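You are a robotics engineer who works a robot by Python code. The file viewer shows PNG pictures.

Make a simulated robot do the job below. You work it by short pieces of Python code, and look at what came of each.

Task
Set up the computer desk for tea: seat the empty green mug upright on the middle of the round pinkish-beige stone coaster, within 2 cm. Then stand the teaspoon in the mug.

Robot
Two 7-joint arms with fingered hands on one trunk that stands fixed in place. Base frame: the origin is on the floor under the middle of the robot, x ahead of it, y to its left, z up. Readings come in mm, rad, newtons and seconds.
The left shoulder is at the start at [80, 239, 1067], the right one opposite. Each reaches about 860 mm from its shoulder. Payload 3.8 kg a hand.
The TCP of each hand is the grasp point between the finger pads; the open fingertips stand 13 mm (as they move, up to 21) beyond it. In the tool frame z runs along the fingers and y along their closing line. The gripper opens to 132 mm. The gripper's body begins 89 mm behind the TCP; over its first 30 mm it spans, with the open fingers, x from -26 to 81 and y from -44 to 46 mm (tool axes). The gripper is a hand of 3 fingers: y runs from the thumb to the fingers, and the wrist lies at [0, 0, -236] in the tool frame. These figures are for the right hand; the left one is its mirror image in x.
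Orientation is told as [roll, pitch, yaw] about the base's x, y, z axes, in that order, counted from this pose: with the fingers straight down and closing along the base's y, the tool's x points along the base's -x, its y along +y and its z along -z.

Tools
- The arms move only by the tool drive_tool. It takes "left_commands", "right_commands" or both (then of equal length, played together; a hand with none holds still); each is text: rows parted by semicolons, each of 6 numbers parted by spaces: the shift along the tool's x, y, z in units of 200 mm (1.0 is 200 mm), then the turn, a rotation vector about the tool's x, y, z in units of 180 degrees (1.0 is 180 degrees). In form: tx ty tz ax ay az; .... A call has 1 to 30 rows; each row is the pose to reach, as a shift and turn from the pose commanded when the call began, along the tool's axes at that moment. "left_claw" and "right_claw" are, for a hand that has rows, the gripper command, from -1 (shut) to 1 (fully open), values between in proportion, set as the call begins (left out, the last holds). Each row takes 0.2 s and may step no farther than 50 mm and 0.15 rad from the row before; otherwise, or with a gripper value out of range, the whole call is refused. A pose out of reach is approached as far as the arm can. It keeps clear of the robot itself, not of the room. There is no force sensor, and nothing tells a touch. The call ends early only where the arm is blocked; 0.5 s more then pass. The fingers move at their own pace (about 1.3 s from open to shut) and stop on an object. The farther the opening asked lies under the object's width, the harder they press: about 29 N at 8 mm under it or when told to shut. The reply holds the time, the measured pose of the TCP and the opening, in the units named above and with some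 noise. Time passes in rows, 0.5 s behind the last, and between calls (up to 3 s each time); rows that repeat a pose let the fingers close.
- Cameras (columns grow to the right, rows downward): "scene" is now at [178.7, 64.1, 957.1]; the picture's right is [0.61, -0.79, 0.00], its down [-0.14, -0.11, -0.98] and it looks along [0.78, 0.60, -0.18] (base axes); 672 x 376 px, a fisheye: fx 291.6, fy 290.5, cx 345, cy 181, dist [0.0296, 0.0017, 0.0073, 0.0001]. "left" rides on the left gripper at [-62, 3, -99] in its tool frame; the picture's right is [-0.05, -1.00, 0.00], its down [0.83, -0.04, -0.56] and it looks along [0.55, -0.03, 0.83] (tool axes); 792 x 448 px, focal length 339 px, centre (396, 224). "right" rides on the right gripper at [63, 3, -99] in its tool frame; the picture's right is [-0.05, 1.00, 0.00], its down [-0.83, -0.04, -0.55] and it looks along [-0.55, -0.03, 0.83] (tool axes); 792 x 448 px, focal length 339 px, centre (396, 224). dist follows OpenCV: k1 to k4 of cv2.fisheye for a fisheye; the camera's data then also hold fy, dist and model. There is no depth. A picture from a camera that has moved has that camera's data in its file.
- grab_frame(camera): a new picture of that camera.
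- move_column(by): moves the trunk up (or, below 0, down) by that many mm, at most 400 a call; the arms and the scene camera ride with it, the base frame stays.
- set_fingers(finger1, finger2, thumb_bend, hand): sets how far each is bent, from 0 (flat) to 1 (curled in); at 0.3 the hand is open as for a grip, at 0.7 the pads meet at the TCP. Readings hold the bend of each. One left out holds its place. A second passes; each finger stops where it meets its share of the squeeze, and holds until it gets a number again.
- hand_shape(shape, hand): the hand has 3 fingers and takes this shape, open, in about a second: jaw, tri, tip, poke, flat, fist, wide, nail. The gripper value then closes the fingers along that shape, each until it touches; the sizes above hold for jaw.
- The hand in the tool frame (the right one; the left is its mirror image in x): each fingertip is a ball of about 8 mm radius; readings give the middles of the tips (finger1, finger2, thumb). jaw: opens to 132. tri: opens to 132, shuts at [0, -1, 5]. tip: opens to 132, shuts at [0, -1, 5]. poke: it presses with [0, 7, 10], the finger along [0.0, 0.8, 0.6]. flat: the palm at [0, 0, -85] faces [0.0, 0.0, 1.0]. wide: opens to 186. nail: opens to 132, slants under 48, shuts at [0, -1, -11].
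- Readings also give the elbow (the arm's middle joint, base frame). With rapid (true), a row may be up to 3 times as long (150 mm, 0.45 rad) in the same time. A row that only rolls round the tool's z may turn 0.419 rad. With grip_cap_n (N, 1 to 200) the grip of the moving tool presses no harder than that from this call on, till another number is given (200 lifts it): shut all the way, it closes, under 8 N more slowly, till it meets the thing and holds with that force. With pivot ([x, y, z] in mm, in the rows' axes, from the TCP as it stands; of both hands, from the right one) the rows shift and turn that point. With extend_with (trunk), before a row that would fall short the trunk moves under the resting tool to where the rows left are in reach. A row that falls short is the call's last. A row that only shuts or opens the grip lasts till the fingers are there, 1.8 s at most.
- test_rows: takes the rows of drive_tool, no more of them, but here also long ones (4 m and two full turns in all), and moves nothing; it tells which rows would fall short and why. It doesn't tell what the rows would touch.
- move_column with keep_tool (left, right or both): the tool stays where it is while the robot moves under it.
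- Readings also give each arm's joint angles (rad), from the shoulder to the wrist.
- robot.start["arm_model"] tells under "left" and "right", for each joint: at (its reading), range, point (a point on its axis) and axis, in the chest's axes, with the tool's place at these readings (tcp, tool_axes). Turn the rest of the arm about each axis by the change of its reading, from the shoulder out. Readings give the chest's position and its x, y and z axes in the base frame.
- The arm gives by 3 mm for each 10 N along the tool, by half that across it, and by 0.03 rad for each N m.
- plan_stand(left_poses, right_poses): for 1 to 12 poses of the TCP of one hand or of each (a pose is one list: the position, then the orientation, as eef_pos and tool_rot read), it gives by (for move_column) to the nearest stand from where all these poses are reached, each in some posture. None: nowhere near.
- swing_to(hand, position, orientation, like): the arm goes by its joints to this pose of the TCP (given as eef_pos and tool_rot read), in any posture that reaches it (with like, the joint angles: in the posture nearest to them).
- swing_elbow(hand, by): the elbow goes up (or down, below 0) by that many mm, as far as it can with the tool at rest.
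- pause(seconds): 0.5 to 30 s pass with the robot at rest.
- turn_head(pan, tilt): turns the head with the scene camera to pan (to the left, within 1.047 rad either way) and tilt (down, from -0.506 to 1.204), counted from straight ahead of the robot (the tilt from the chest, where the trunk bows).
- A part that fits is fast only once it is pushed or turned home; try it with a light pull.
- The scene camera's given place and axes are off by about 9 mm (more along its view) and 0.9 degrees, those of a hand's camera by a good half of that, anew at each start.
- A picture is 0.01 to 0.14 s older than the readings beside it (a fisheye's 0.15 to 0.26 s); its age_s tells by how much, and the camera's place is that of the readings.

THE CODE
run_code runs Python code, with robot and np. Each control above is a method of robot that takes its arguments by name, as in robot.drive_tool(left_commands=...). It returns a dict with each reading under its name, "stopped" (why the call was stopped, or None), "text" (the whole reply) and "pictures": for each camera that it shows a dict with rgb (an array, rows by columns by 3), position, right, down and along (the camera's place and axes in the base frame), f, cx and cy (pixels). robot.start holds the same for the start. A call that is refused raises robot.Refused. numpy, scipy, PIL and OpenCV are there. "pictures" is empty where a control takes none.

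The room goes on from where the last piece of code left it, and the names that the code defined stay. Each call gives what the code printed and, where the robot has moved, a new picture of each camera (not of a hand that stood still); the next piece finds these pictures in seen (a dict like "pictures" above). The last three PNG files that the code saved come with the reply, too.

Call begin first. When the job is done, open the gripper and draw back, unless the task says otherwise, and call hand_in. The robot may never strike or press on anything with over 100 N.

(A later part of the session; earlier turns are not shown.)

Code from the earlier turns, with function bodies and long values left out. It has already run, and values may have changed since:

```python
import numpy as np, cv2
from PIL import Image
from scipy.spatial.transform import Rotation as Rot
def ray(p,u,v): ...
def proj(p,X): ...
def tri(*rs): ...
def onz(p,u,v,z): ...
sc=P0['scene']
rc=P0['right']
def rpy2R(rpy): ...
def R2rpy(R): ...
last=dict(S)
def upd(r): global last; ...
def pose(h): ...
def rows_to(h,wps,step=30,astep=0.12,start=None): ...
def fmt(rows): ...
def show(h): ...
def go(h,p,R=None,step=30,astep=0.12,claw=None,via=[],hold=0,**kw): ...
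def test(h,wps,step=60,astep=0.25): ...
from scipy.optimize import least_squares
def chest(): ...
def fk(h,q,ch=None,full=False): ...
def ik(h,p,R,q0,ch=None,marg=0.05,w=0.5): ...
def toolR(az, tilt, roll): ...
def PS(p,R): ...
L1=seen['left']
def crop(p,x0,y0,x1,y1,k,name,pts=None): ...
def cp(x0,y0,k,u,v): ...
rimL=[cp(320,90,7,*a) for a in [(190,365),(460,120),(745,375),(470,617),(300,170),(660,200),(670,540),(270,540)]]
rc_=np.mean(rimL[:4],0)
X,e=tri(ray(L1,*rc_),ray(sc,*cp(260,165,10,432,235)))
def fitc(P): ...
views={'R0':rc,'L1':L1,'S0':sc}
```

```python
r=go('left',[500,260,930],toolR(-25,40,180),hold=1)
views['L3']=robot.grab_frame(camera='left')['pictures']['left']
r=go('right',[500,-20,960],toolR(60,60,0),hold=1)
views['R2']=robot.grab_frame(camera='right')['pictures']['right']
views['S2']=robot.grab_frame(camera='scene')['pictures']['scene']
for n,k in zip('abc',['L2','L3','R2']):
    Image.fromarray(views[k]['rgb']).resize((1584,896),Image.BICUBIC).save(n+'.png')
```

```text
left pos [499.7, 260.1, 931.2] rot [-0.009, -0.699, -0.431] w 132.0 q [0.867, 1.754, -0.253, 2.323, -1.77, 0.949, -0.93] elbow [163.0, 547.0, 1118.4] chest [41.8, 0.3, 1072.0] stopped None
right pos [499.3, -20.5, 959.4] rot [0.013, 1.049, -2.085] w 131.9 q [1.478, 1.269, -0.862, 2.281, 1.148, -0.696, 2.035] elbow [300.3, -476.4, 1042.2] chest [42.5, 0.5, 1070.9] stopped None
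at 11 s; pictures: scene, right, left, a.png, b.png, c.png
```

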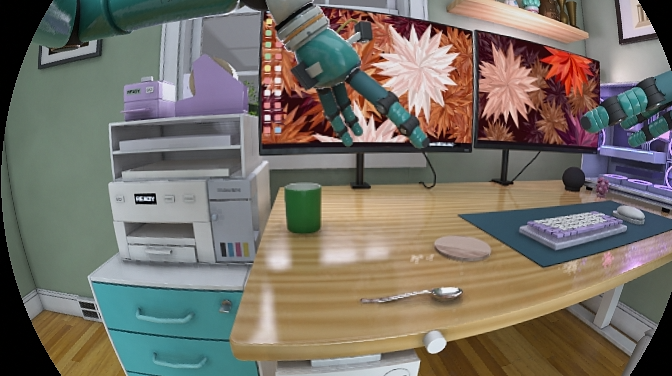

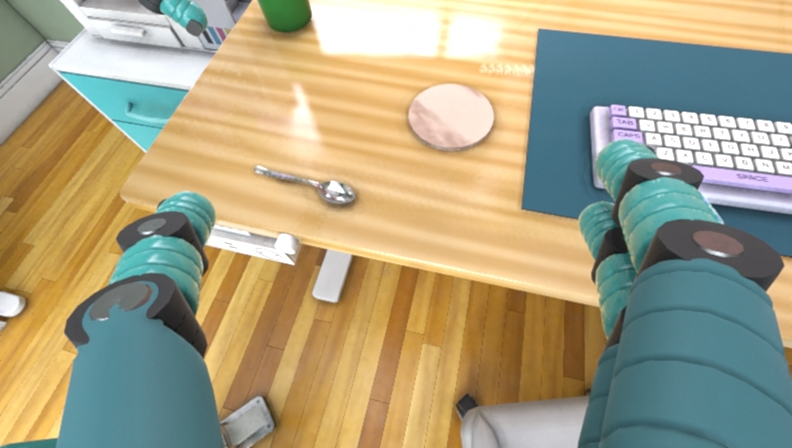

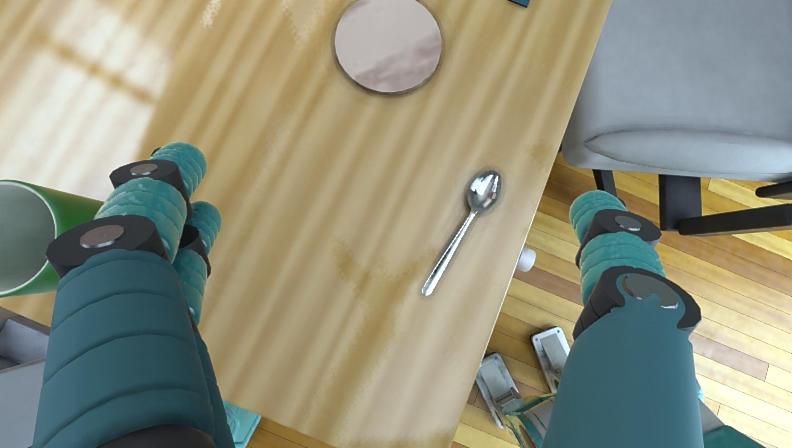

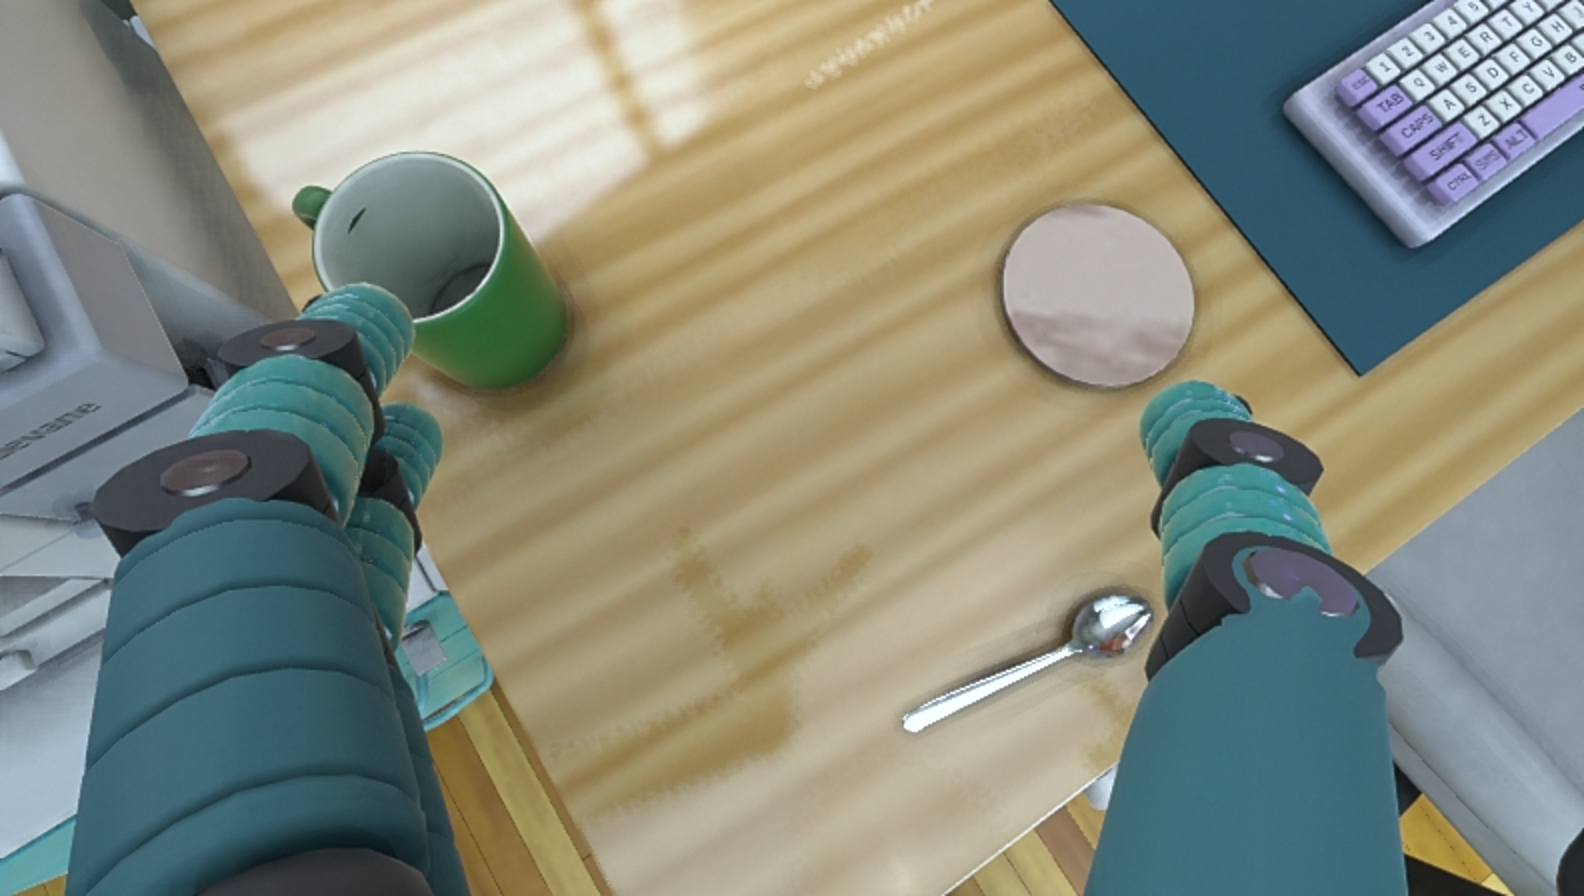

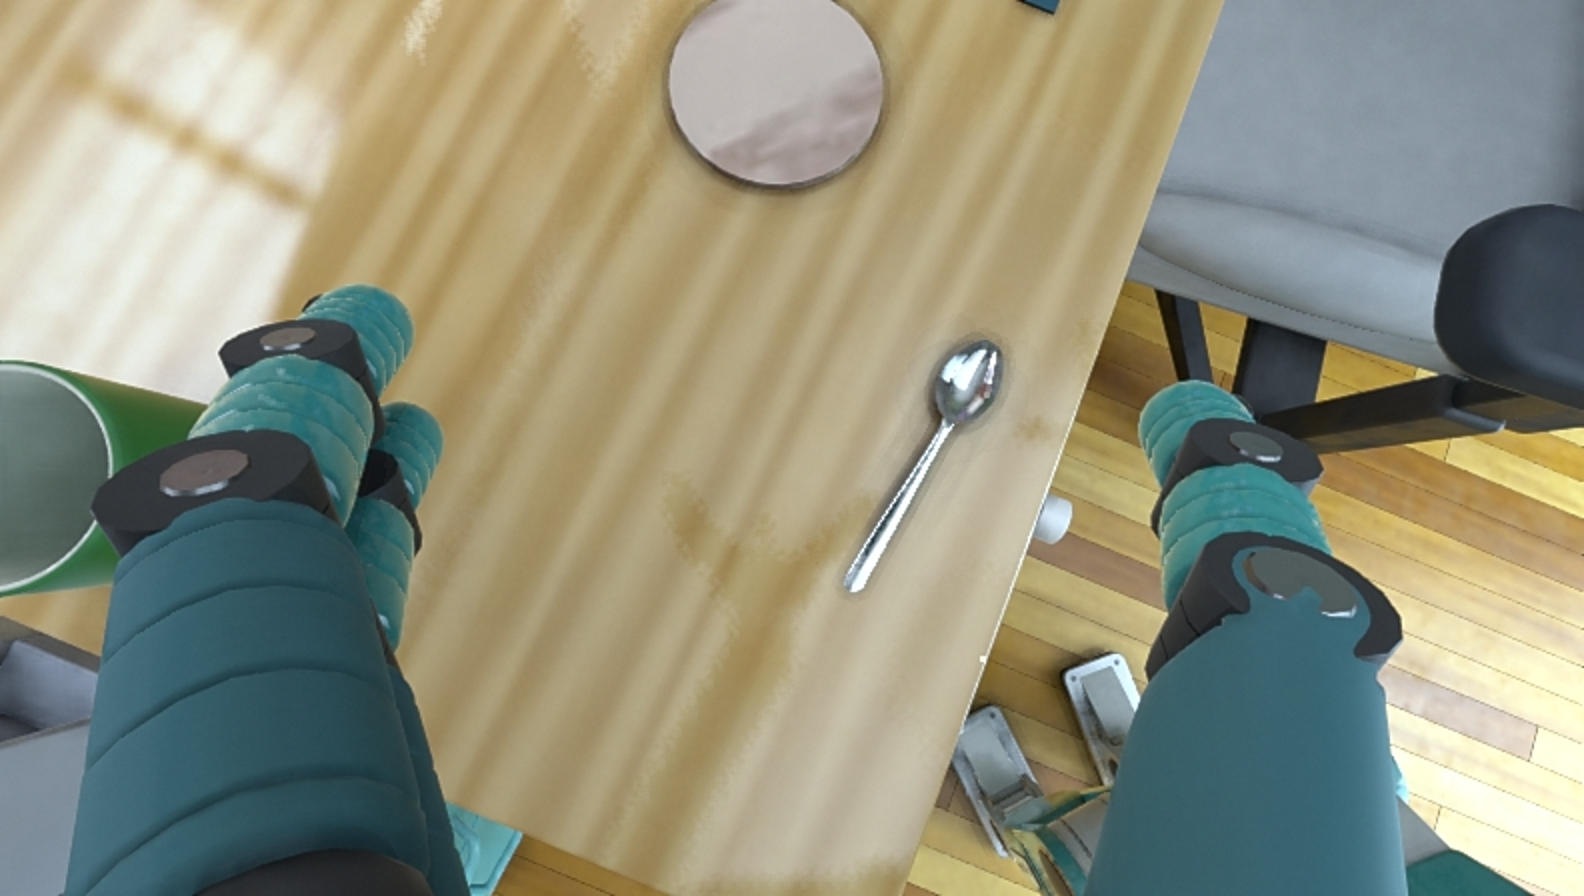

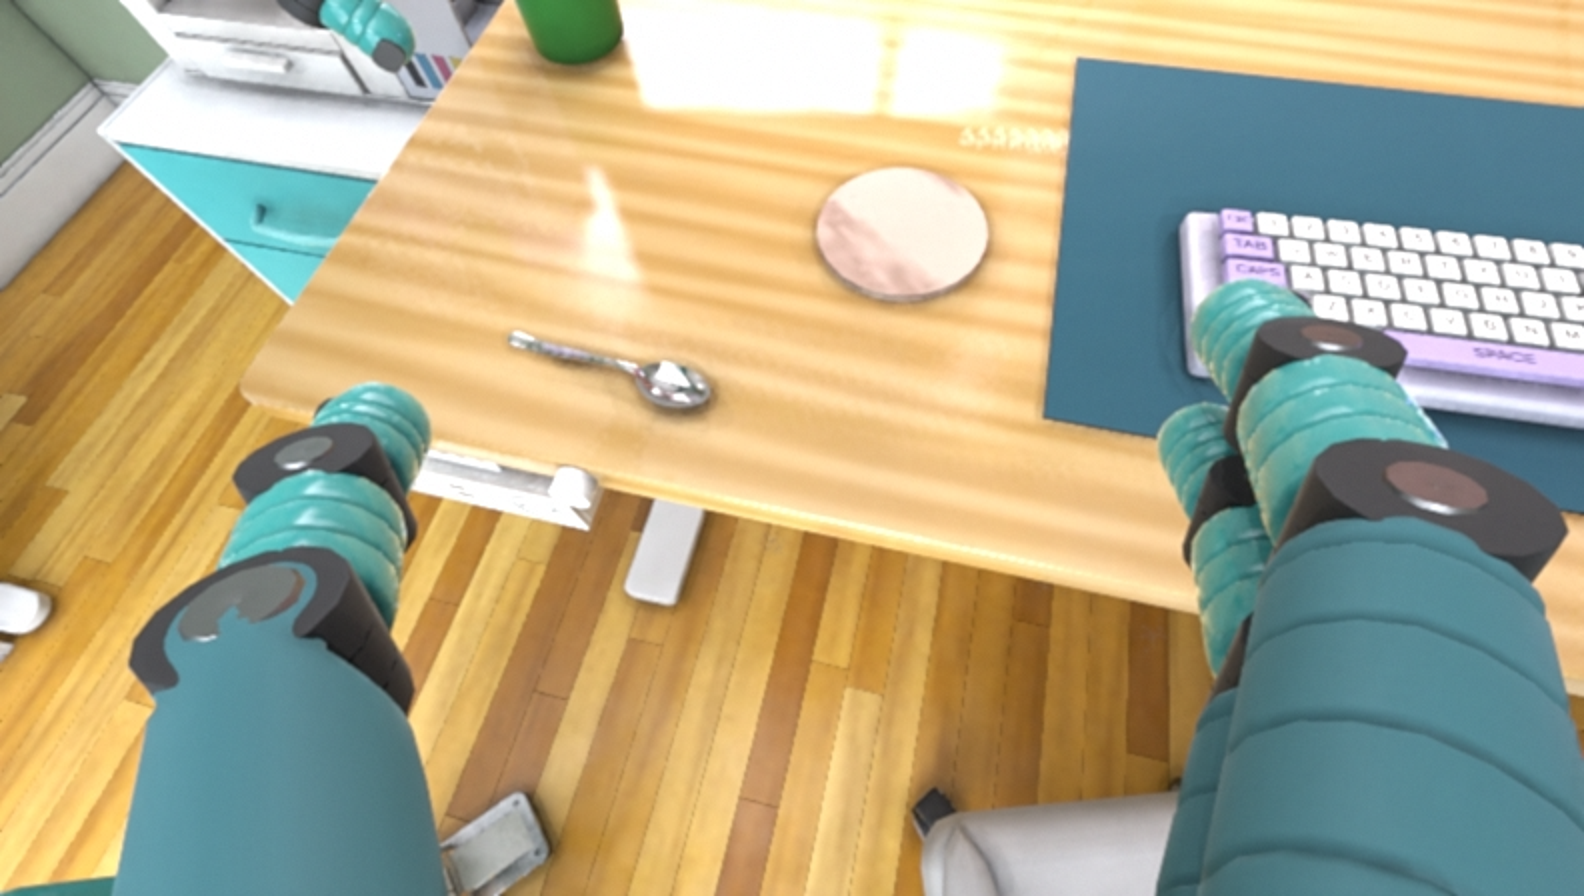

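```python
h2=lambda u,v:(u/2,v/2); s2=lambda u,v:(u/2.5,v/2.5)
obs={'matN':{'R0':h2(845,491),'R1':(514.5,62.5),'R2':h2(1044,417),'L1':(768.5,371.5),'L2':h2(1361,376),'L3':h2(1054,13),'S0':s2(1358,673)},
'matF':{'R0':h2(1100,682),'R2':h2(1077,58),'L1':(665.5,124),'S0':s2(1144,542)},
'handle':{'R0':h2(1267,108),'R1':h2(450,132),'R2':h2(508,339),'L1':h2(979,864),'L2':h2(903,725),'L3':h2(850,591),'S0':s2(902,760)},
'tip':{'R0':h2(1033,282),'R1':h2(686,162),'R2':h2(712,394),'L2':h2(1152,609),'L3':h2(990,341),'S0':s2(1157,736)},
'neck':{'R0':h2(1108,230),'R1':h2(602,148),'R2':h2(637,371),'L2':h2(1075,648),'L3':h2(948,423),'S0':s2(1076,738)},
'esc':{'R2':h2(1237,218),'L2':h2(1359,82),'R0':h2(891,670)},
'mark':{'L1':(320+318/7,90+248/7),'L2':h2(357,220)}}
circ={'coaster':{'R0':[h2(*a) for a in [(983,510),(1141,485),(1080,436),(1045,558)]],'R2':[h2(*a) for a in [(817,232),(988,232),(902,167),(902,296)]],
  'L2':[h2(*a) for a in [(1003,285),(1194,305),(1090,204),(1105,386)]],'L3':[h2(*a) for a in [(670,85),(882,90),(778,184),(700,8),(845,8)]]},
 'mug':{'L1':[(a[0]+.5,a[1]+.5) for a in rimL],'L2':[h2(*a) for a in [(312,245),(420,151),(506,220),(430,322),(485,288),(345,177)]],'L3':[h2(*a) for a in [(10,360),(114,465),(85,392),(5,595)]],
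  'S0':[(260+250/10,165+238/10),(260+617/10,165+232/10),(260+440/10,165+195/10),(260+430/10,165+275/10)]}}
def corr(p,c):
    B=np.stack([p['right'],p['down'],p['along']],1);q=dict(p)
    q['position']=p['position']+B@c[:3];B=B@Rot.from_rotvec(c[3:]).as_matrix()
    q['right'],q['down'],q['along']=B.T;return q
pn=list(obs);vn=list(views)
def unpack(x):
    cal={k:x[6*i:6*i+6] for i,k in enumerate('LRS')};o=18
    pts={n:x[o+3*i:o+3*i+3] for i,n in enumerate(pn)};o+=3*len(pn)
    cs={n:x[o+4*i:o+4*i+4] for i,n in enumerate(circ)};o+=8
    vv={n:x[o+6*i:o+6*i+6] for i,n in enumerate(vn)}
    return cal,pts,cs,vv
th=np.linspace(0,2*np.pi,721)
def res(x):
    cal,pts,cs,vv=unpack(x);V={n:corr(views[n],cal[n[0]]+vv[n]) for n in vn};out=[]
    for n in pn:
        for v,uv in obs[n].items(): out+=list((proj(V[v],pts[n])[0]-uv)/0.8)
    for n in circ:
        c=cs[n]
        for v,l in circ[n].items():
            for uv in l:
                X=onz(V[v],*uv,c[2]); a=np.arctan2(X[1]-c[1],X[0]-c[0]);r=np.hypot(X[1]-c[1],X[0]-c[0])
                if v=='S0':
                    Q=proj(V[v],np.c_[c[0]+c[3]*np.cos(th),c[1]+c[3]*np.sin(th),c[2]+0*th]);out.append(np.min(np.linalg.norm(Q-uv,axis=1))/0.8)
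                else: out.append((r-c[3])/0.9)
    for k,s,a in [('L',3,.006),('R',3,.006),('S',6,.01)]: out+=list(cal[k][:3]/s)+list(cal[k][3:]/a)
    for n in vn: out+=list(vv[n][:3]/0.6)+list(vv[n][3:]/0.002)
    out.append((pts['matN'][2]-pts['matF'][2])/0.5)
    return np.array(out)
x0=np.r_[np.zeros(18),np.concatenate([tri(*[ray(views[v],*uv) for v,uv in obs[n].items()])[0] for n in pn]),[670,180,745,52],[590,495,833,36],np.zeros(6*len(vn))]
s=least_squares(res,x0,x_scale='jac',max_nfev=40);cal,pts,cs,vv=unpack(s.x)
print(s.cost,len(s.fun),np.abs(s.fun).max());print(cal);print(pts);print(cs)
sd=np.sqrt(np.diag(np.linalg.pinv(s.jac.T@s.jac)));print(unpack(sd)[1:3])
```

```text
22.60975012365186 176 1.9738690388749802
{'L': array([ 0.49 ,  0.982, -1.912,  0.005,  0.   , -0.002]), 'R': array([-2.402, -0.424,  4.718, -0.001, -0.003, -0.   ]), 'S': array([-7.436,  9.542, -2.047, -0.007,  0.004, -0.005])}
{'matN': array([677.775,  24.696, 722.366]), 'matF': array([902.685, 250.232, 722.313]), 'handle': array([440.682, 245.33 , 721.119]), 'tip': array([524.747, 134.523, 731.021]), 'neck': array([496.201, 171.214, 732.829]), 'esc': array([841.149,  58.896, 752.306]), 'mark': array([605.717, 535.335, 801.436])}
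{'coaster': array([691.031, 179.868, 726.95 ,  55.086]), 'mug': array([597.891, 501.459, 815.686,  39.154])}
({'matN': array([1.921, 0.972, 2.673]), 'matF': array([3.225, 1.98 , 2.707]), 'handle': array([0.914, 1.195, 2.287]), 'tip': array([1.07 , 0.978, 2.321]), 'neck': array([0.981, 1.053, 2.273]), 'esc': array([3.181, 1.389, 2.846]), 'mark': array([2.506, 3.283, 4.528])}, {'coaster': array([1.768, 1.275, 2.484, 0.377]), 'mug': array([1.744, 2.246, 2.673, 0.344])})
at 11 s; pictures: none, as the robot has not moved
```

```python
V={n:corr(views[n],cal[n[0]]+vv[n]) for n in vn}
def uvw(X): return np.array([(X[0]-X[1])*.7071,(X[0]+X[1])*.7071,X[2]])
print('mug',uvw(cs['mug']))
for n,o in {'mon':{'L1':(252,12),'S0':(260,155.5)},'shelf':{'L1':(248,131),'S0':s2(609,449)},'handle':{'L1':(320+175/7,90+125/7),'L2':h2(300,196)},
  'printer top right front':{'L1':(277,160),'S0':s2(628,455),'L2':h2(186,385)}}.items():
    X,e=tri(*[ray(V[v],*uv) for v,uv in o.items()]);print(n,X,e,uvw(X))
for a in [(300,5),(318,250),(335,440)]: print(uvw(onz(V['L1'],*a,720)))
for a in [(20,196),(186,385),(250,215),(130,20)]: print(a,uvw(onz(V['L2'],*h2(*a),800)))
mug=cs['mug'].copy();co=cs['coaster'].copy()
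q=np.array(last['left_joint angles'])
for tilt in [35,45,55,65]:
  for az in [35,45,55]:
    q1,e=ik('left',np.r_[mug[:2],780],toolR(az,tilt,180),q)
    q2,e2=ik('left',np.r_[co[:2],790],toolR(az-35,tilt,180),q1)
    print(tilt,az,q1,round(e,1),q2,round(e2,1))
```

```text
mug [ 68.188 777.351 815.686]
mon [595.639 648.791 877.871] [0.2, 0.2] [-37.584 879.936 877.871]
shelf [516.979 602.446 834.502] [2.2, 2.2] [-60.434 791.546 834.502]
handle [614.483 570.994 791.331] [0.7, 0.7] [ 30.751 838.25  791.331]
printer top right front [512.781 559.499 831.895] [2.3, 7.5, 8.9] [-33.034 758.21  831.895]
[ -20.295 1070.412  720.   ]
[-21.582 699.855 720.   ]
[-19.248 502.072 720.   ]
(20, 196) [-66.529 891.729 800.   ]
(186, 385) [-40.969 775.994 800.   ]
(250, 215) [ 11.763 833.711 800.   ]
(130, 20) [  5.988 952.396 800.   ]
35 35 [ 0.923  1.402 -0.534  1.69  -2.315  1.219 -0.361] 0.0 [ 1.403  0.86  -0.813  1.57  -2.421  1.319 -0.653] 0.0
35 45 [ 0.996  1.343 -0.57   1.662 -2.373  1.36  -0.209] 0.0 [ 1.495  0.853 -0.946  1.546 -2.436  1.375 -0.413] 0.0
35 55 [ 1.087  1.297 -0.64   1.611 -2.397  1.476 -0.06 ] 0.0 [ 1.556  0.809 -1.013  1.496 -2.452  1.459 -0.228] 0.0
45 35 [ 0.784  1.35  -0.438  1.793 -2.593  1.212 -0.242] 0.0 [ 1.303  0.875 -0.801  1.688 -2.642  1.239 -0.548] 0.0
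45 45 [ 0.919  1.32  -0.564  1.76  -2.618  1.365 -0.08 ] 0.0 [ 1.406  0.855 -0.935  1.659 -2.677  1.349 -0.311] 0.0
45 55 [ 1.102  1.315 -0.771  1.701 -2.578  1.474  0.105] 0.0 [ 1.507  0.815 -1.053  1.598 -2.669  1.457 -0.111] 0.0
55 35 [ 1.044  1.514 -0.968  1.872 -2.812  1.116  0.19 ] 0.1 [ 1.535  1.035 -1.295  1.771 -2.812  1.058 -0.069] 0.0
55 45 [ 0.998  1.375 -0.81   1.824 -2.812  1.347  0.159] 0.0 [ 1.576  0.95  -1.319  1.733 -2.812  1.251  0.05 ] 0.0
55 55 [ 1.063  1.272 -0.805  1.747 -2.812  1.53   0.197] 0.0 [ 1.579  0.848 -1.282  1.66  -2.812  1.431  0.115] 0.0
65 35 [ 2.173  1.286 -2.516  1.845 -2.812  1.133  0.917] 22.3 [ 2.321  0.673 -2.516  1.751 -2.812  0.989  0.988] 21.8
65 45 [ 2.035  1.306 -2.339  1.834 -2.812  1.271  0.921] 0.0 [ 2.204  0.735 -2.35   1.742 -2.812  1.146  0.915] 0.0
65 55 [ 1.523  1.336 -1.562  1.762 -2.812  1.514  0.605] 0.0 [ 1.894  0.813 -1.844  1.672 -2.812  1.399  0.564] 0.0
at 11 s; pictures: none, as the robot has not moved
```

```python
r=go('right',[480,-60,970],toolR(55,60,0))
Rg=toolR(44,42,180);pg=np.r_[mug[:2],779]-Rg[:,2]*3
pre=pg-Rg[:,2]*115
t=test('left',[(pre+[0,0,50],Rg),(pre,Rg),(pg,Rg)])
r=go('left',pre,Rg,via=[(pre+[0,-20,50],Rg)],claw=0.75,step=20,hold=1)
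L4=corr(robot.grab_frame(camera='left')['pictures']['left'],cal['L'])
def ring(c,z=None,r=None,n=60):
    t=np.linspace(0,2*np.pi,n);r=c[3] if r is None else r
    return np.c_[c[0]+r*np.cos(t),c[1]+r*np.sin(t),(c[2] if z is None else z)+0*t]
crop(L4,0,0,792,448,2,'a.png',np.r_[ring(mug),ring(mug,720)])
```

```text
right pos [480.7, -59.9, 969.3] rot [-0.009, 1.046, -2.189] w 131.9 q [1.395, 1.417, -0.794, 2.402, 1.107, -0.684, 2.168] elbow [260.6, -506.0, 1068.1] chest [40.6, -0.1, 1075.9] stopped None
every row is in reach
left fingertips at the last pose, as now bent (base frame): [[554.0, 562.0, 787.0], [541.0, 549.0, 771.0], [651.0, 448.0, 779.0]]
left pos [539.5, 445.7, 867.3] rot [-0.001, -0.738, 0.771] w 114.6 q [0.963, 1.478, -0.489, 2.089, -2.393, 1.607, 0.012] elbow [205.6, 537.2, 1041.2] chest [40.4, -0.3, 1075.9] stopped None
at 15 s; pictures: scene, right, left, a.png
```

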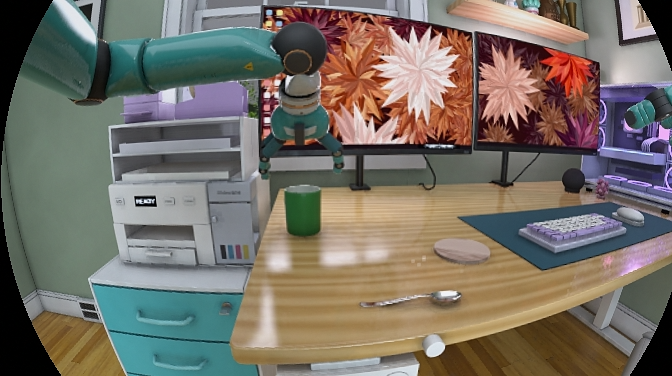

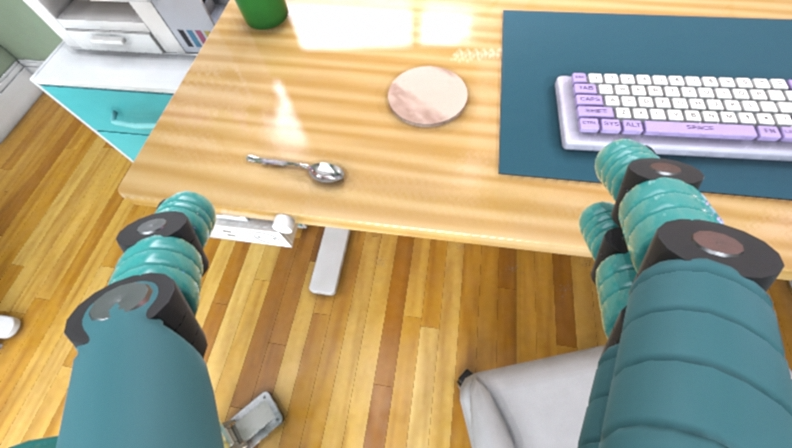

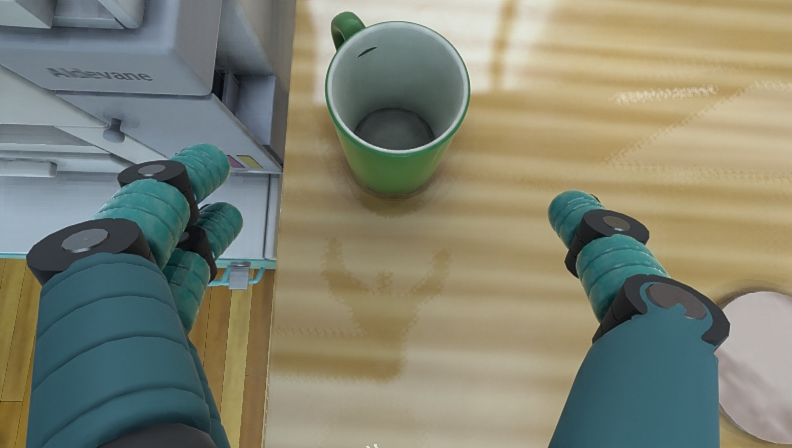

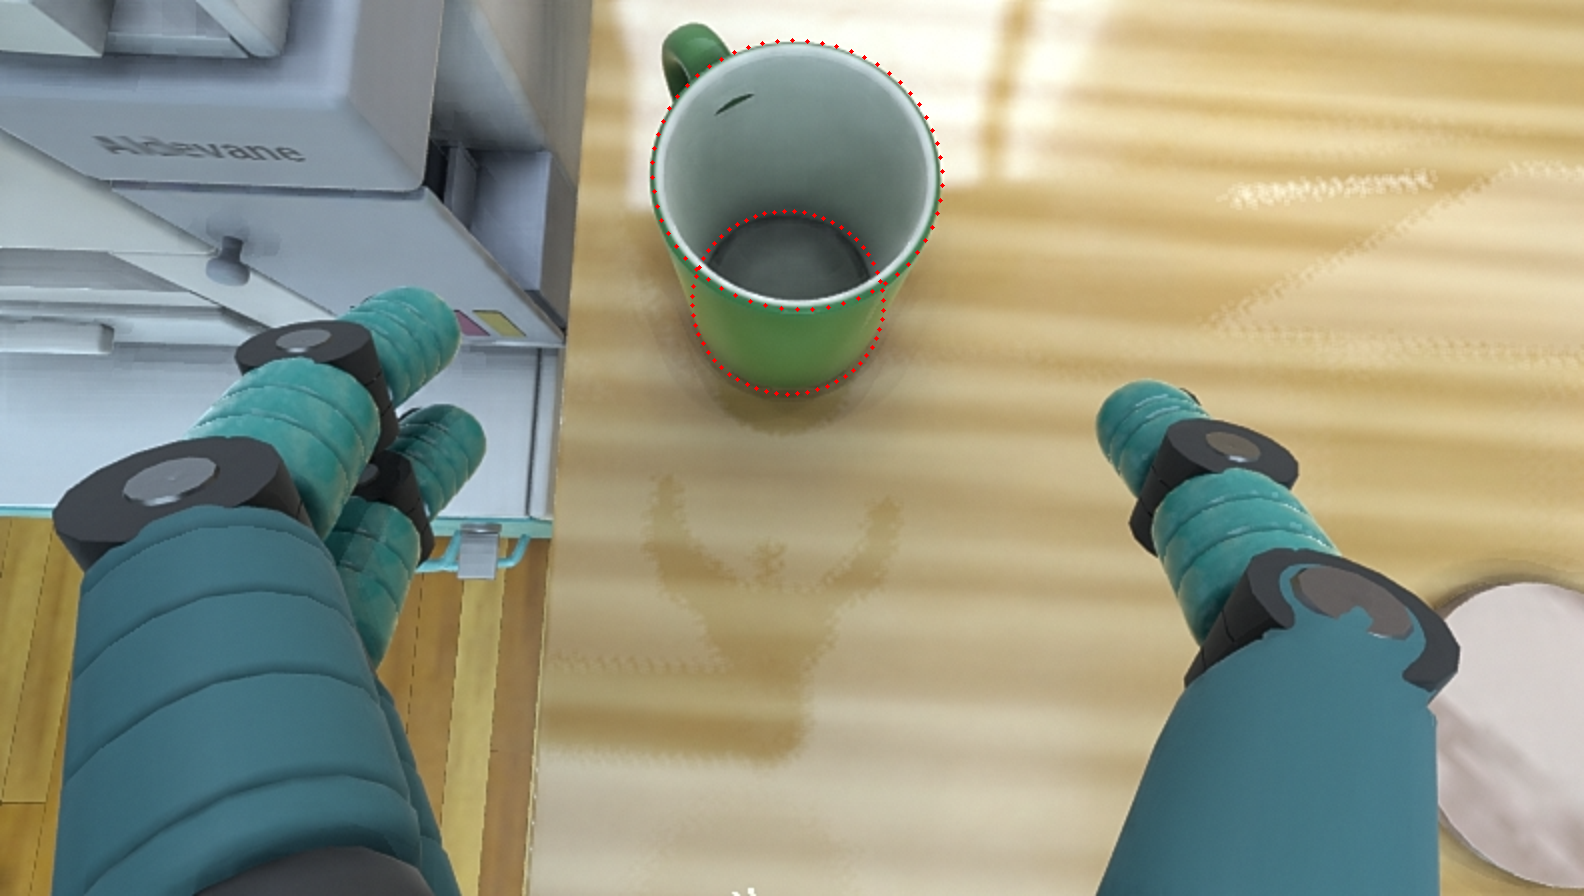

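```python
r=go('left',pg,Rg,step=12,hold=1)
print(last['left_fingertips'])
```

```text
left pos [598.0, 500.9, 781.9] rot [-0.002, -0.734, 0.767] w 114.6 q [0.941, 1.333, -0.592, 1.731, -2.543, 1.333, -0.115] elbow [215.1, 521.8, 991.9] chest [40.3, -0.4, 1075.9] stopped None
[[-12.0, 66.6, 5.4], [12.1, 65.2, 5.2], [-1.0, -67.0, 4.0]]
at 18 s; pictures: scene, left
```

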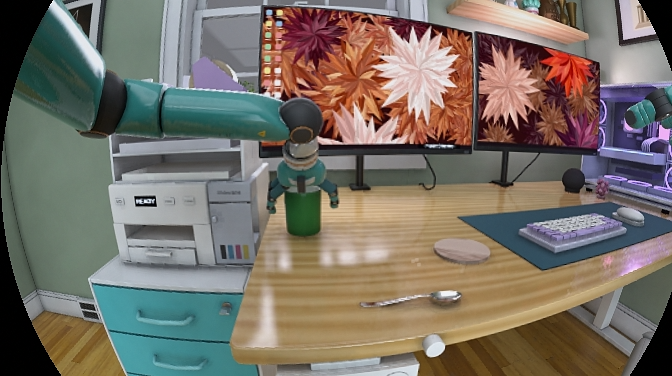

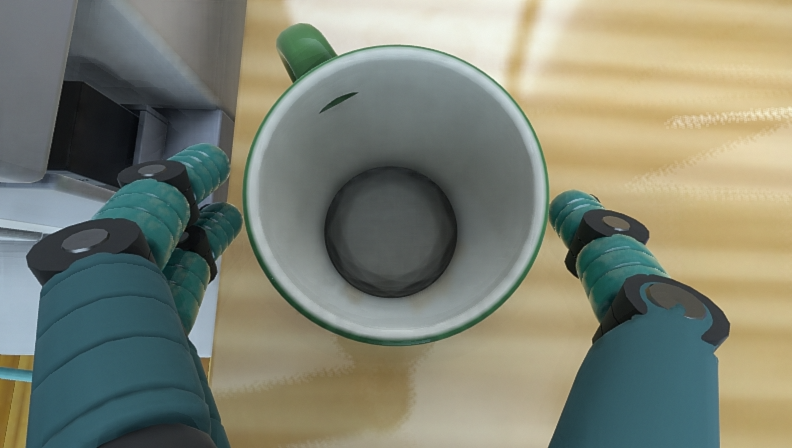

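```python
L5=corr(seen['left'],cal['L'])
rim5=[(243,200),(397,45),(549,200),(397,347),(289,90),(505,90),(505,303),(289,303)]
for z in [814,816,818]: print(z,fitc([onz(L5,*a,z) for a in rim5]))
p,R=pose('left');print('tips',[p+R@np.array(t) for t in last['left_fingertips']])
r=upd(robot.drive_tool(left_commands='0 0 0 0 0 0',left_claw=-1,grip_cap_n=22));show('left')
r=upd(robot.pause(seconds=0.8));show('left');print(last['left_fingertips'],r['text'])
```

```text
814 (array([598.704, 502.766]), np.float64(40.465848356182924), np.float64(0.26272378214920383))
816 (array([598.269, 502.437]), np.float64(39.531993956144916), np.float64(0.2566607494952646))
818 (array([597.834, 502.108]), np.float64(38.59813955611334), np.float64(0.2505977168413281))
tips [array([560.872, 557.599, 785.83 ]), array([548.862, 544.079, 769.837]), array([646.901, 454.967, 779.699])]
left pos [597.9, 501.0, 781.9] rot [-0.002, -0.734, 0.767] w 69.7 q [0.939, 1.333, -0.592, 1.731, -2.543, 1.333, -0.115] elbow [215.1, 521.8, 991.9] chest [40.3, -0.3, 1075.9] stopped None
left pos [598.1, 501.0, 781.8] rot [0.002, -0.734, 0.767] w 68.9 q [0.941, 1.333, -0.592, 1.73, -2.543, 1.333, -0.115] elbow [215.1, 521.8, 991.9] chest [40.5, -0.4, 1075.9] stopped None
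[[-12.7, 40.5, 5.1], [12.3, 41.6, 4.5], [-0.3, -45.0, 4.3]] time_s: 20.6
left_eef_pos: [598.1, 501.0, 781.8]
left_tool_rot: [0.002, -0.734, 0.767]
left_width: 68.9
left_shape: jaw
left_bend: [0.5, 0.5, 0.48]
left_fingertips: [[-12.7, 40.5, 5.1], [12.3, 41.6, 4.5], [-0.3, -45.0, 4.3]]
left_joint angles: [0.941, 1.333, -0.592, 1.73, -2.543, 1.333, -0.115]
left_elbow: [215.1, 521.8, 991.9]
right_eef_pos: [480.7, -59.9, 969.5]
right_tool_rot: [-0.008, 1.044, -2.188]
right_width: 131.9
right_shape: jaw
right_bend: [0.3, 0.3, 0.3]
right_fingertips: [[11.9, 74.2, 5.2], [-11.8, 73.7, 5.1], [0.4, -74.8, 3.9]]
right_joint angles: [1.396, 1.417, -0.794, 2.4, 1.108, -0.686, 2.164]
right_elbow: [260.6, -506.0, 1068.1]
trunk travel left (down, up): [-375.0, 107.0]
chest position: [40.5, -0.4, 1075.9]
chest axes: [[0.8941, 0.0, -0.4479], [0.0, 1.0, 0.0], [0.4479, 0.0, 0.8941]]
head pan, tilt: [0.651, 0.182]
at 21 s; pictures: scene, left
```

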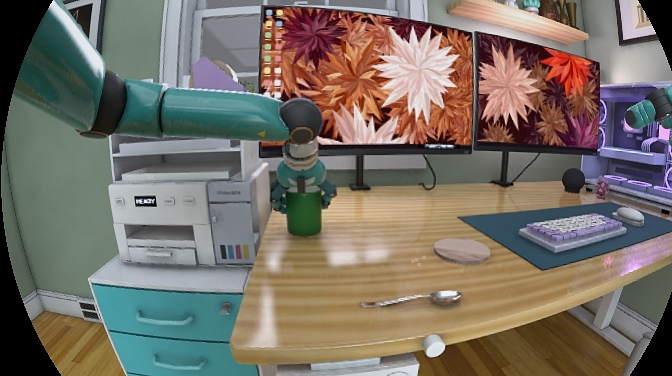

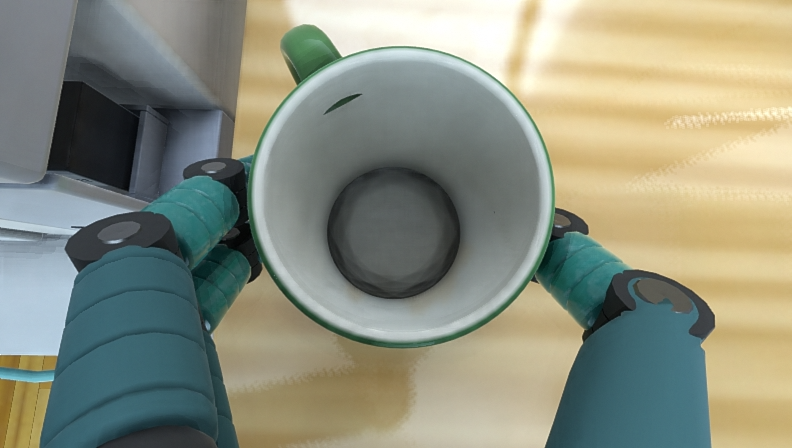

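```python
G0=seen['left']
pG,RG=pose('left')
r=go('left',pG+[0,-10,42],RG,via=[(pG+[0,0,15],RG)],step=8,hold=1)
```

```text
left pos [597.9, 489.5, 822.5] rot [0.001, -0.734, 0.767] w 68.9 q [0.995, 1.372, -0.56, 1.785, -2.478, 1.421, -0.136] elbow [223.5, 524.7, 1007.0] chest [40.6, -0.2, 1075.9] stopped None
at 22 s; pictures: scene, left
```

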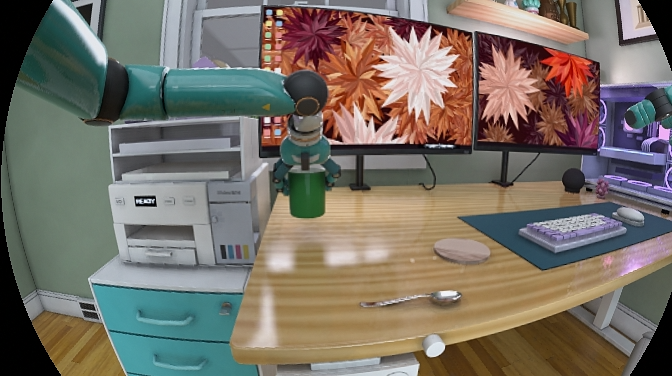

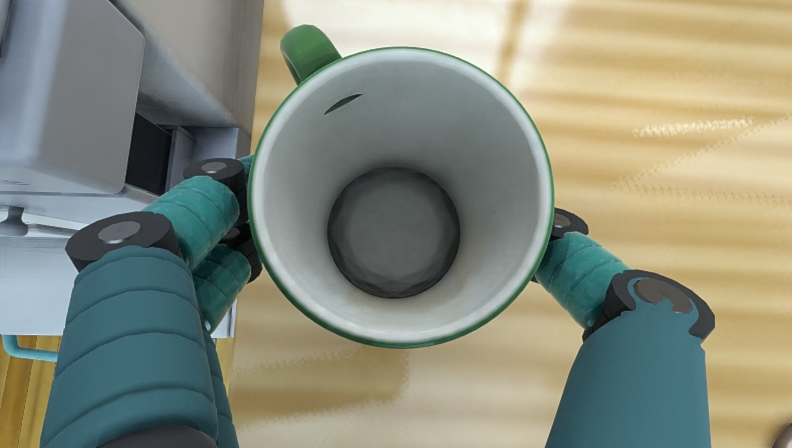

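```python
Gc=corr(G0,cal['L'])
rimG=[(249,202),(401,46),(555,202),(401,348)]
c,_,_=fitc([onz(Gc,*a,817) for a in rimG]);off=np.r_[c-pG[:2],0];print(off)
Z=Rot.from_euler('z',-32,degrees=True).as_matrix()
Rp=Z@RG;pp=np.r_[co[:2],pG[2]]-Z@off
t=test('left',[(pp+[0,0,42],Rp),(pp+[0,0,3],Rp)])
if 'every row' in t['text']:
    r=go('left',pp+[0,0,38],Rp,step=18,hold=1)
    R3=corr(robot.grab_frame(camera='right')['pictures']['right'],cal['R'])
    crop(R3,330,0,530,150,6,'a.png',ring(co))
    crop(corr(seen['scene'] if False else r['pictures']['scene'],cal['S']),400,160,520,280,7,'b.png',ring(co))
```

```text
[0.92  0.332 0.   ]
every row is in reach
left fingertips at the last pose, as now bent (base frame): [[693.0, 223.0, 790.0], [675.0, 221.0, 774.0], [701.0, 137.0, 783.0]]
left pos [689.8, 180.7, 821.6] rot [0.003, -0.731, 0.205] w 68.8 q [1.417, 0.826, -0.84, 1.644, -2.615, 1.452, -0.384] elbow [353.0, 380.8, 960.1] chest [40.6, -0.4, 1075.9] stopped None
Traceback (most recent call last):
  File "code17", line 12, in <module>
    crop(corr(seen['scene'] if False else r['pictures']['scene'],cal['S']),400,160,520,280,7,'b.png',ring(co))
                                          ~~~~~~~~~~~~~^^^^^^^^^
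KeyError: 'scene'
at 26 s; pictures: scene, left, a.png
```

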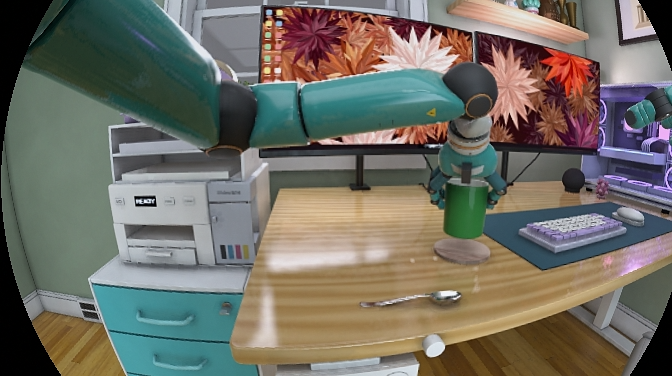

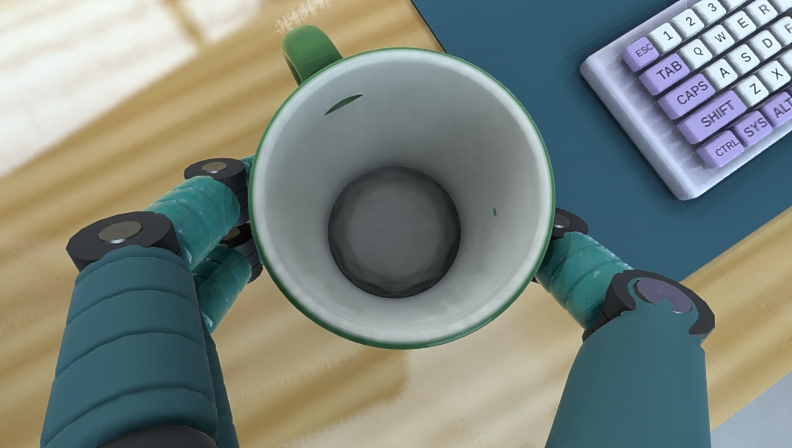

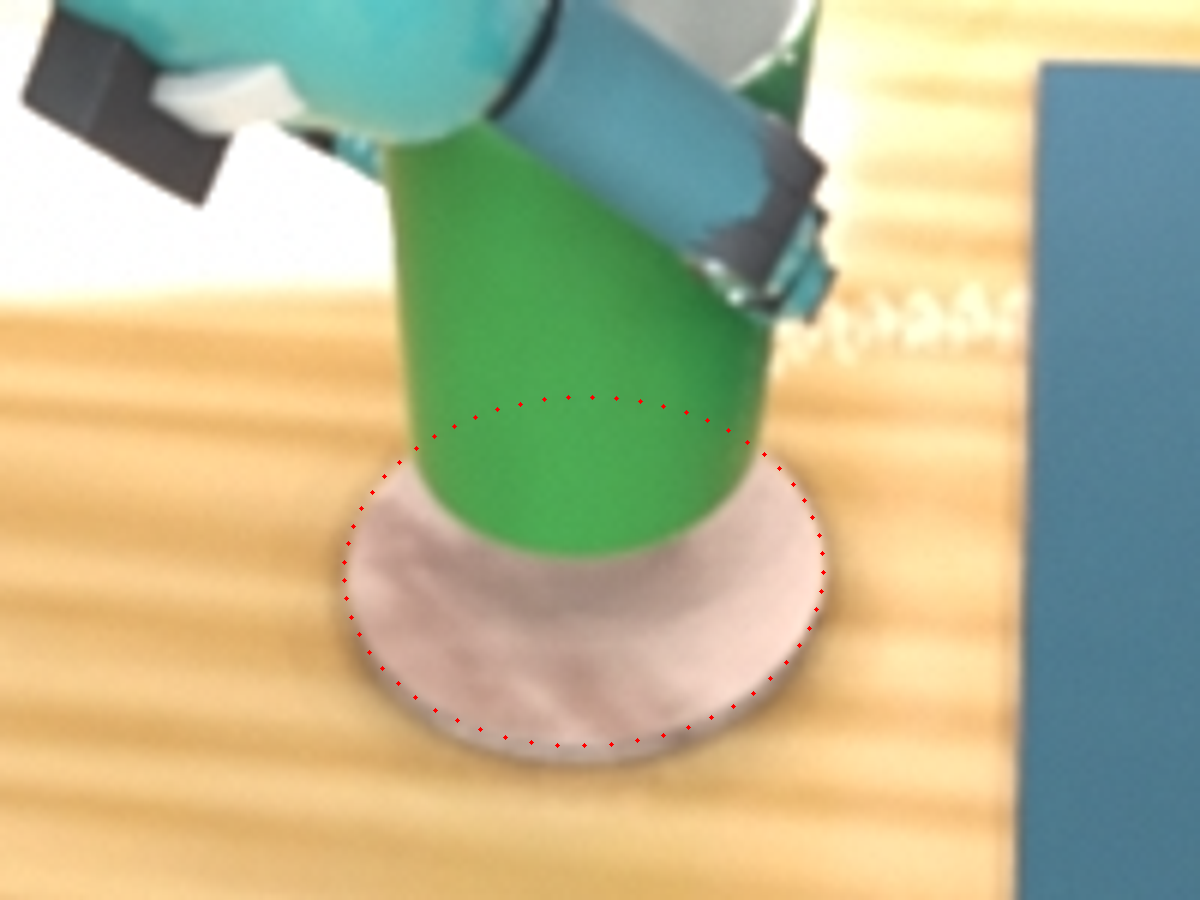

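```python
def grab(c): return corr(robot.grab_frame(camera=c)['pictures'][c],cal[c[0].upper()])
def rel(h,d,n=1,**kw):
    p,R=pose(h);v=R.T@np.array(d,float)/200
    r=upd(robot.drive_tool(**{h+'_commands':fmt([np.r_[v*(i+1)/n,0,0,0] for i in range(n)])},**kw));return r
def shift(a,b,box):
    x0,y0,x1,y1=box
    g=lambda p:cv2.cvtColor(p['rgb'],cv2.COLOR_RGB2GRAY)[y0:y1,x0:x1].astype(np.float32)
    W=np.eye(2,3,dtype=np.float32)
    try: _,W=cv2.findTransformECC(g(a),g(b),W,cv2.MOTION_TRANSLATION)
    except Exception: return None
    return W[:,2]
r=go('left',pp+[0,0,13],Rp,step=6,hold=1)
A=grab('left')
z0=pose('left')[0][2]
for i in range(4):
    rel('left',[0,0,-2]);B=grab('left')
    print(z0-2*(i+1),last['left_eef_pos'],last['left_tool_rot'],shift(A,B,(315,80,480,310)))
R3=grab('right');crop(R3,330,0,530,150,6,'a.png',ring(co))
crop(grab('scene'),400,160,520,280,7,'b.png')
```

```text
left pos [688.8, 179.2, 792.8] rot [0.001, -0.731, 0.207] w 68.8 q [1.384, 0.806, -0.864, 1.616, -2.655, 1.405, -0.365] elbow [346.5, 378.8, 946.8] chest [40.6, -0.3, 1075.9] stopped None
790.8 [689.1, 179.7, 791.5] [0.001, -0.731, 0.207] [ 0.011 -0.005]
788.8 [689.8, 180.3, 791.2] [0.001, -0.731, 0.207] [ 0.024 -0.029]
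786.8 [690.1, 180.7, 788.8] [0.0, -0.732, 0.205] [-0.193  0.468]
784.8 [689.9, 181.0, 788.5] [-0.001, -0.732, 0.203] [-0.217  0.352]
at 30 s; pictures: scene, left, a.png, b.png
```

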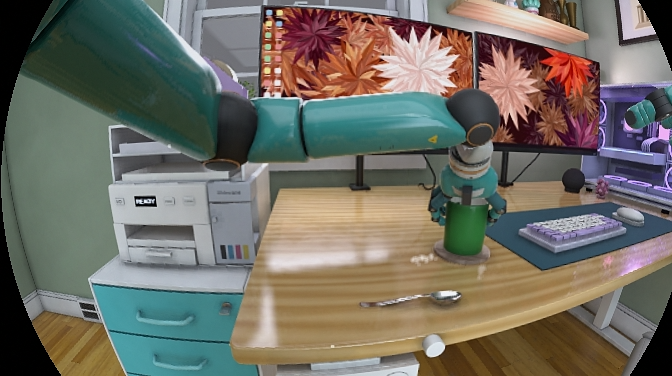

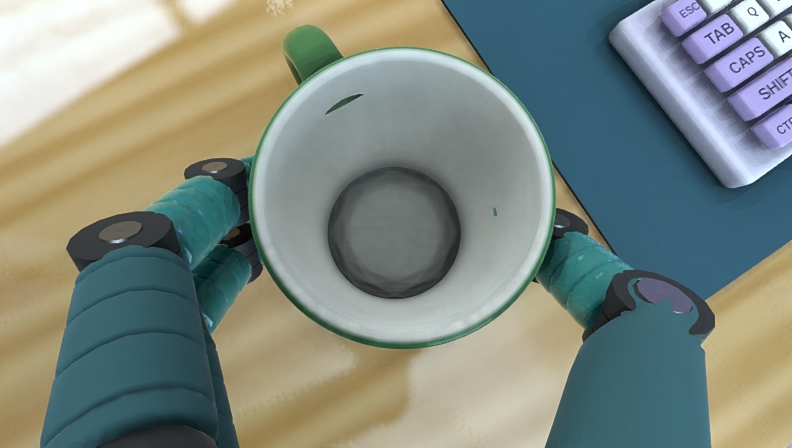

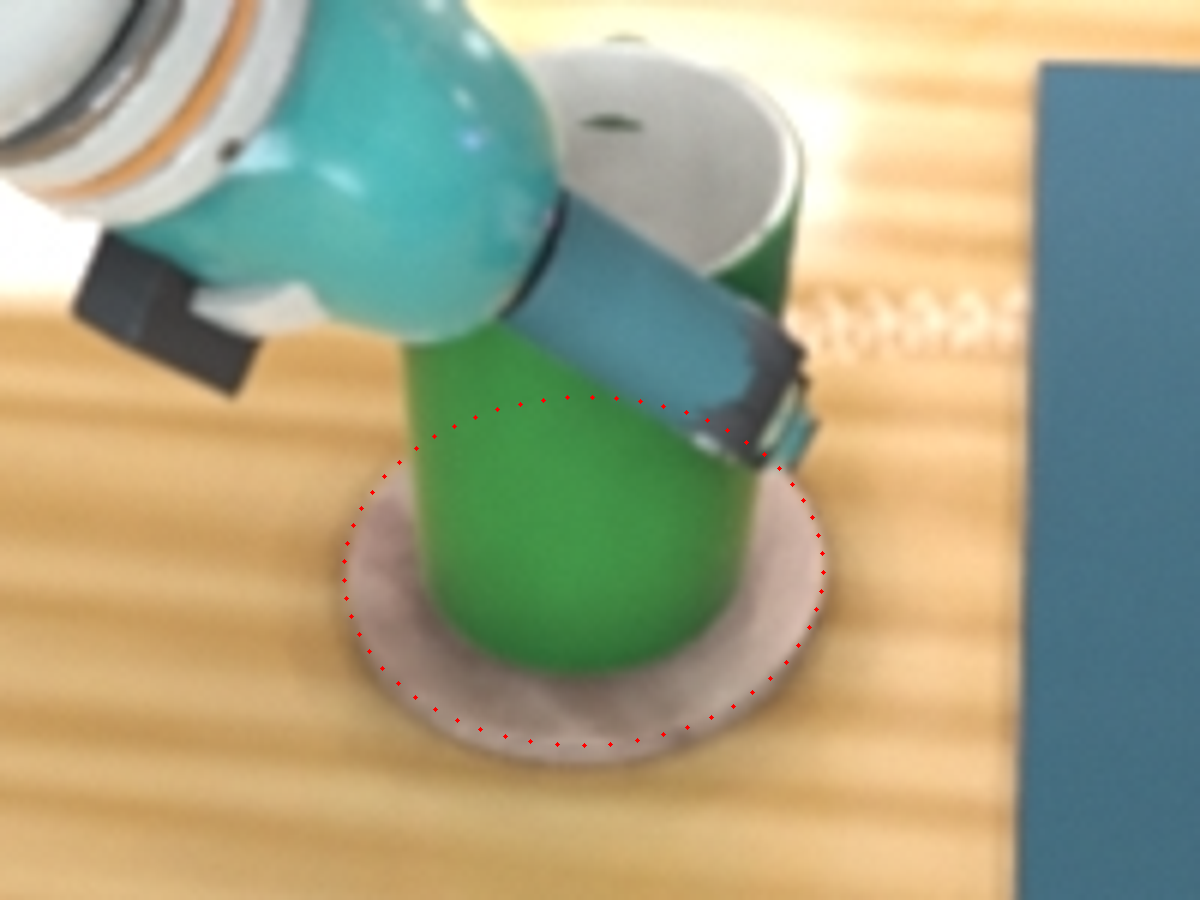

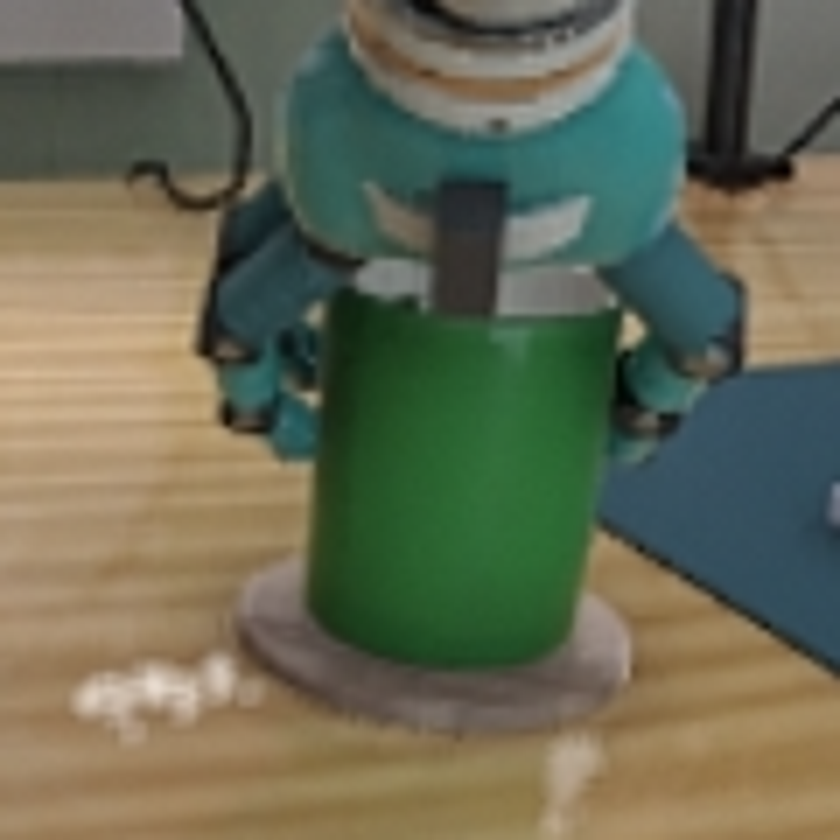

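```python
r=upd(robot.drive_tool(left_commands='0 0 0 0 0 0',left_claw=0.8));upd(robot.pause(seconds=0.5));show('left')
L6=grab('left')
p,R=pose('left')
r=go('left',p-R[:,2]*125,R,step=14,hold=1)
L7=grab('left')
mug2=np.r_[co[:2],823.5,39]
crop(L7,0,0,792,448,2,'a.png',np.r_[ring(mug2),ring(co)])
R3=grab('right');crop(R3,330,0,530,150,6,'b.png',np.r_[ring(mug2),ring(co)])
```

```text
left pos [688.9, 180.3, 785.8] rot [0.0, -0.733, 0.204] w 119.6 q [1.375, 0.801, -0.871, 1.606, -2.665, 1.389, -0.361] elbow [348.4, 380.1, 943.7] chest [40.4, -0.4, 1075.9] stopped None
left pos [606.2, 161.5, 879.1] rot [0.002, -0.734, 0.206] w 119.6 q [1.489, 0.935, -0.86, 2.009, -2.499, 1.712, -0.195] elbow [349.8, 402.3, 991.1] chest [41.0, 0.4, 1073.7] stopped None
at 34 s; pictures: scene, left, a.png, b.png
```

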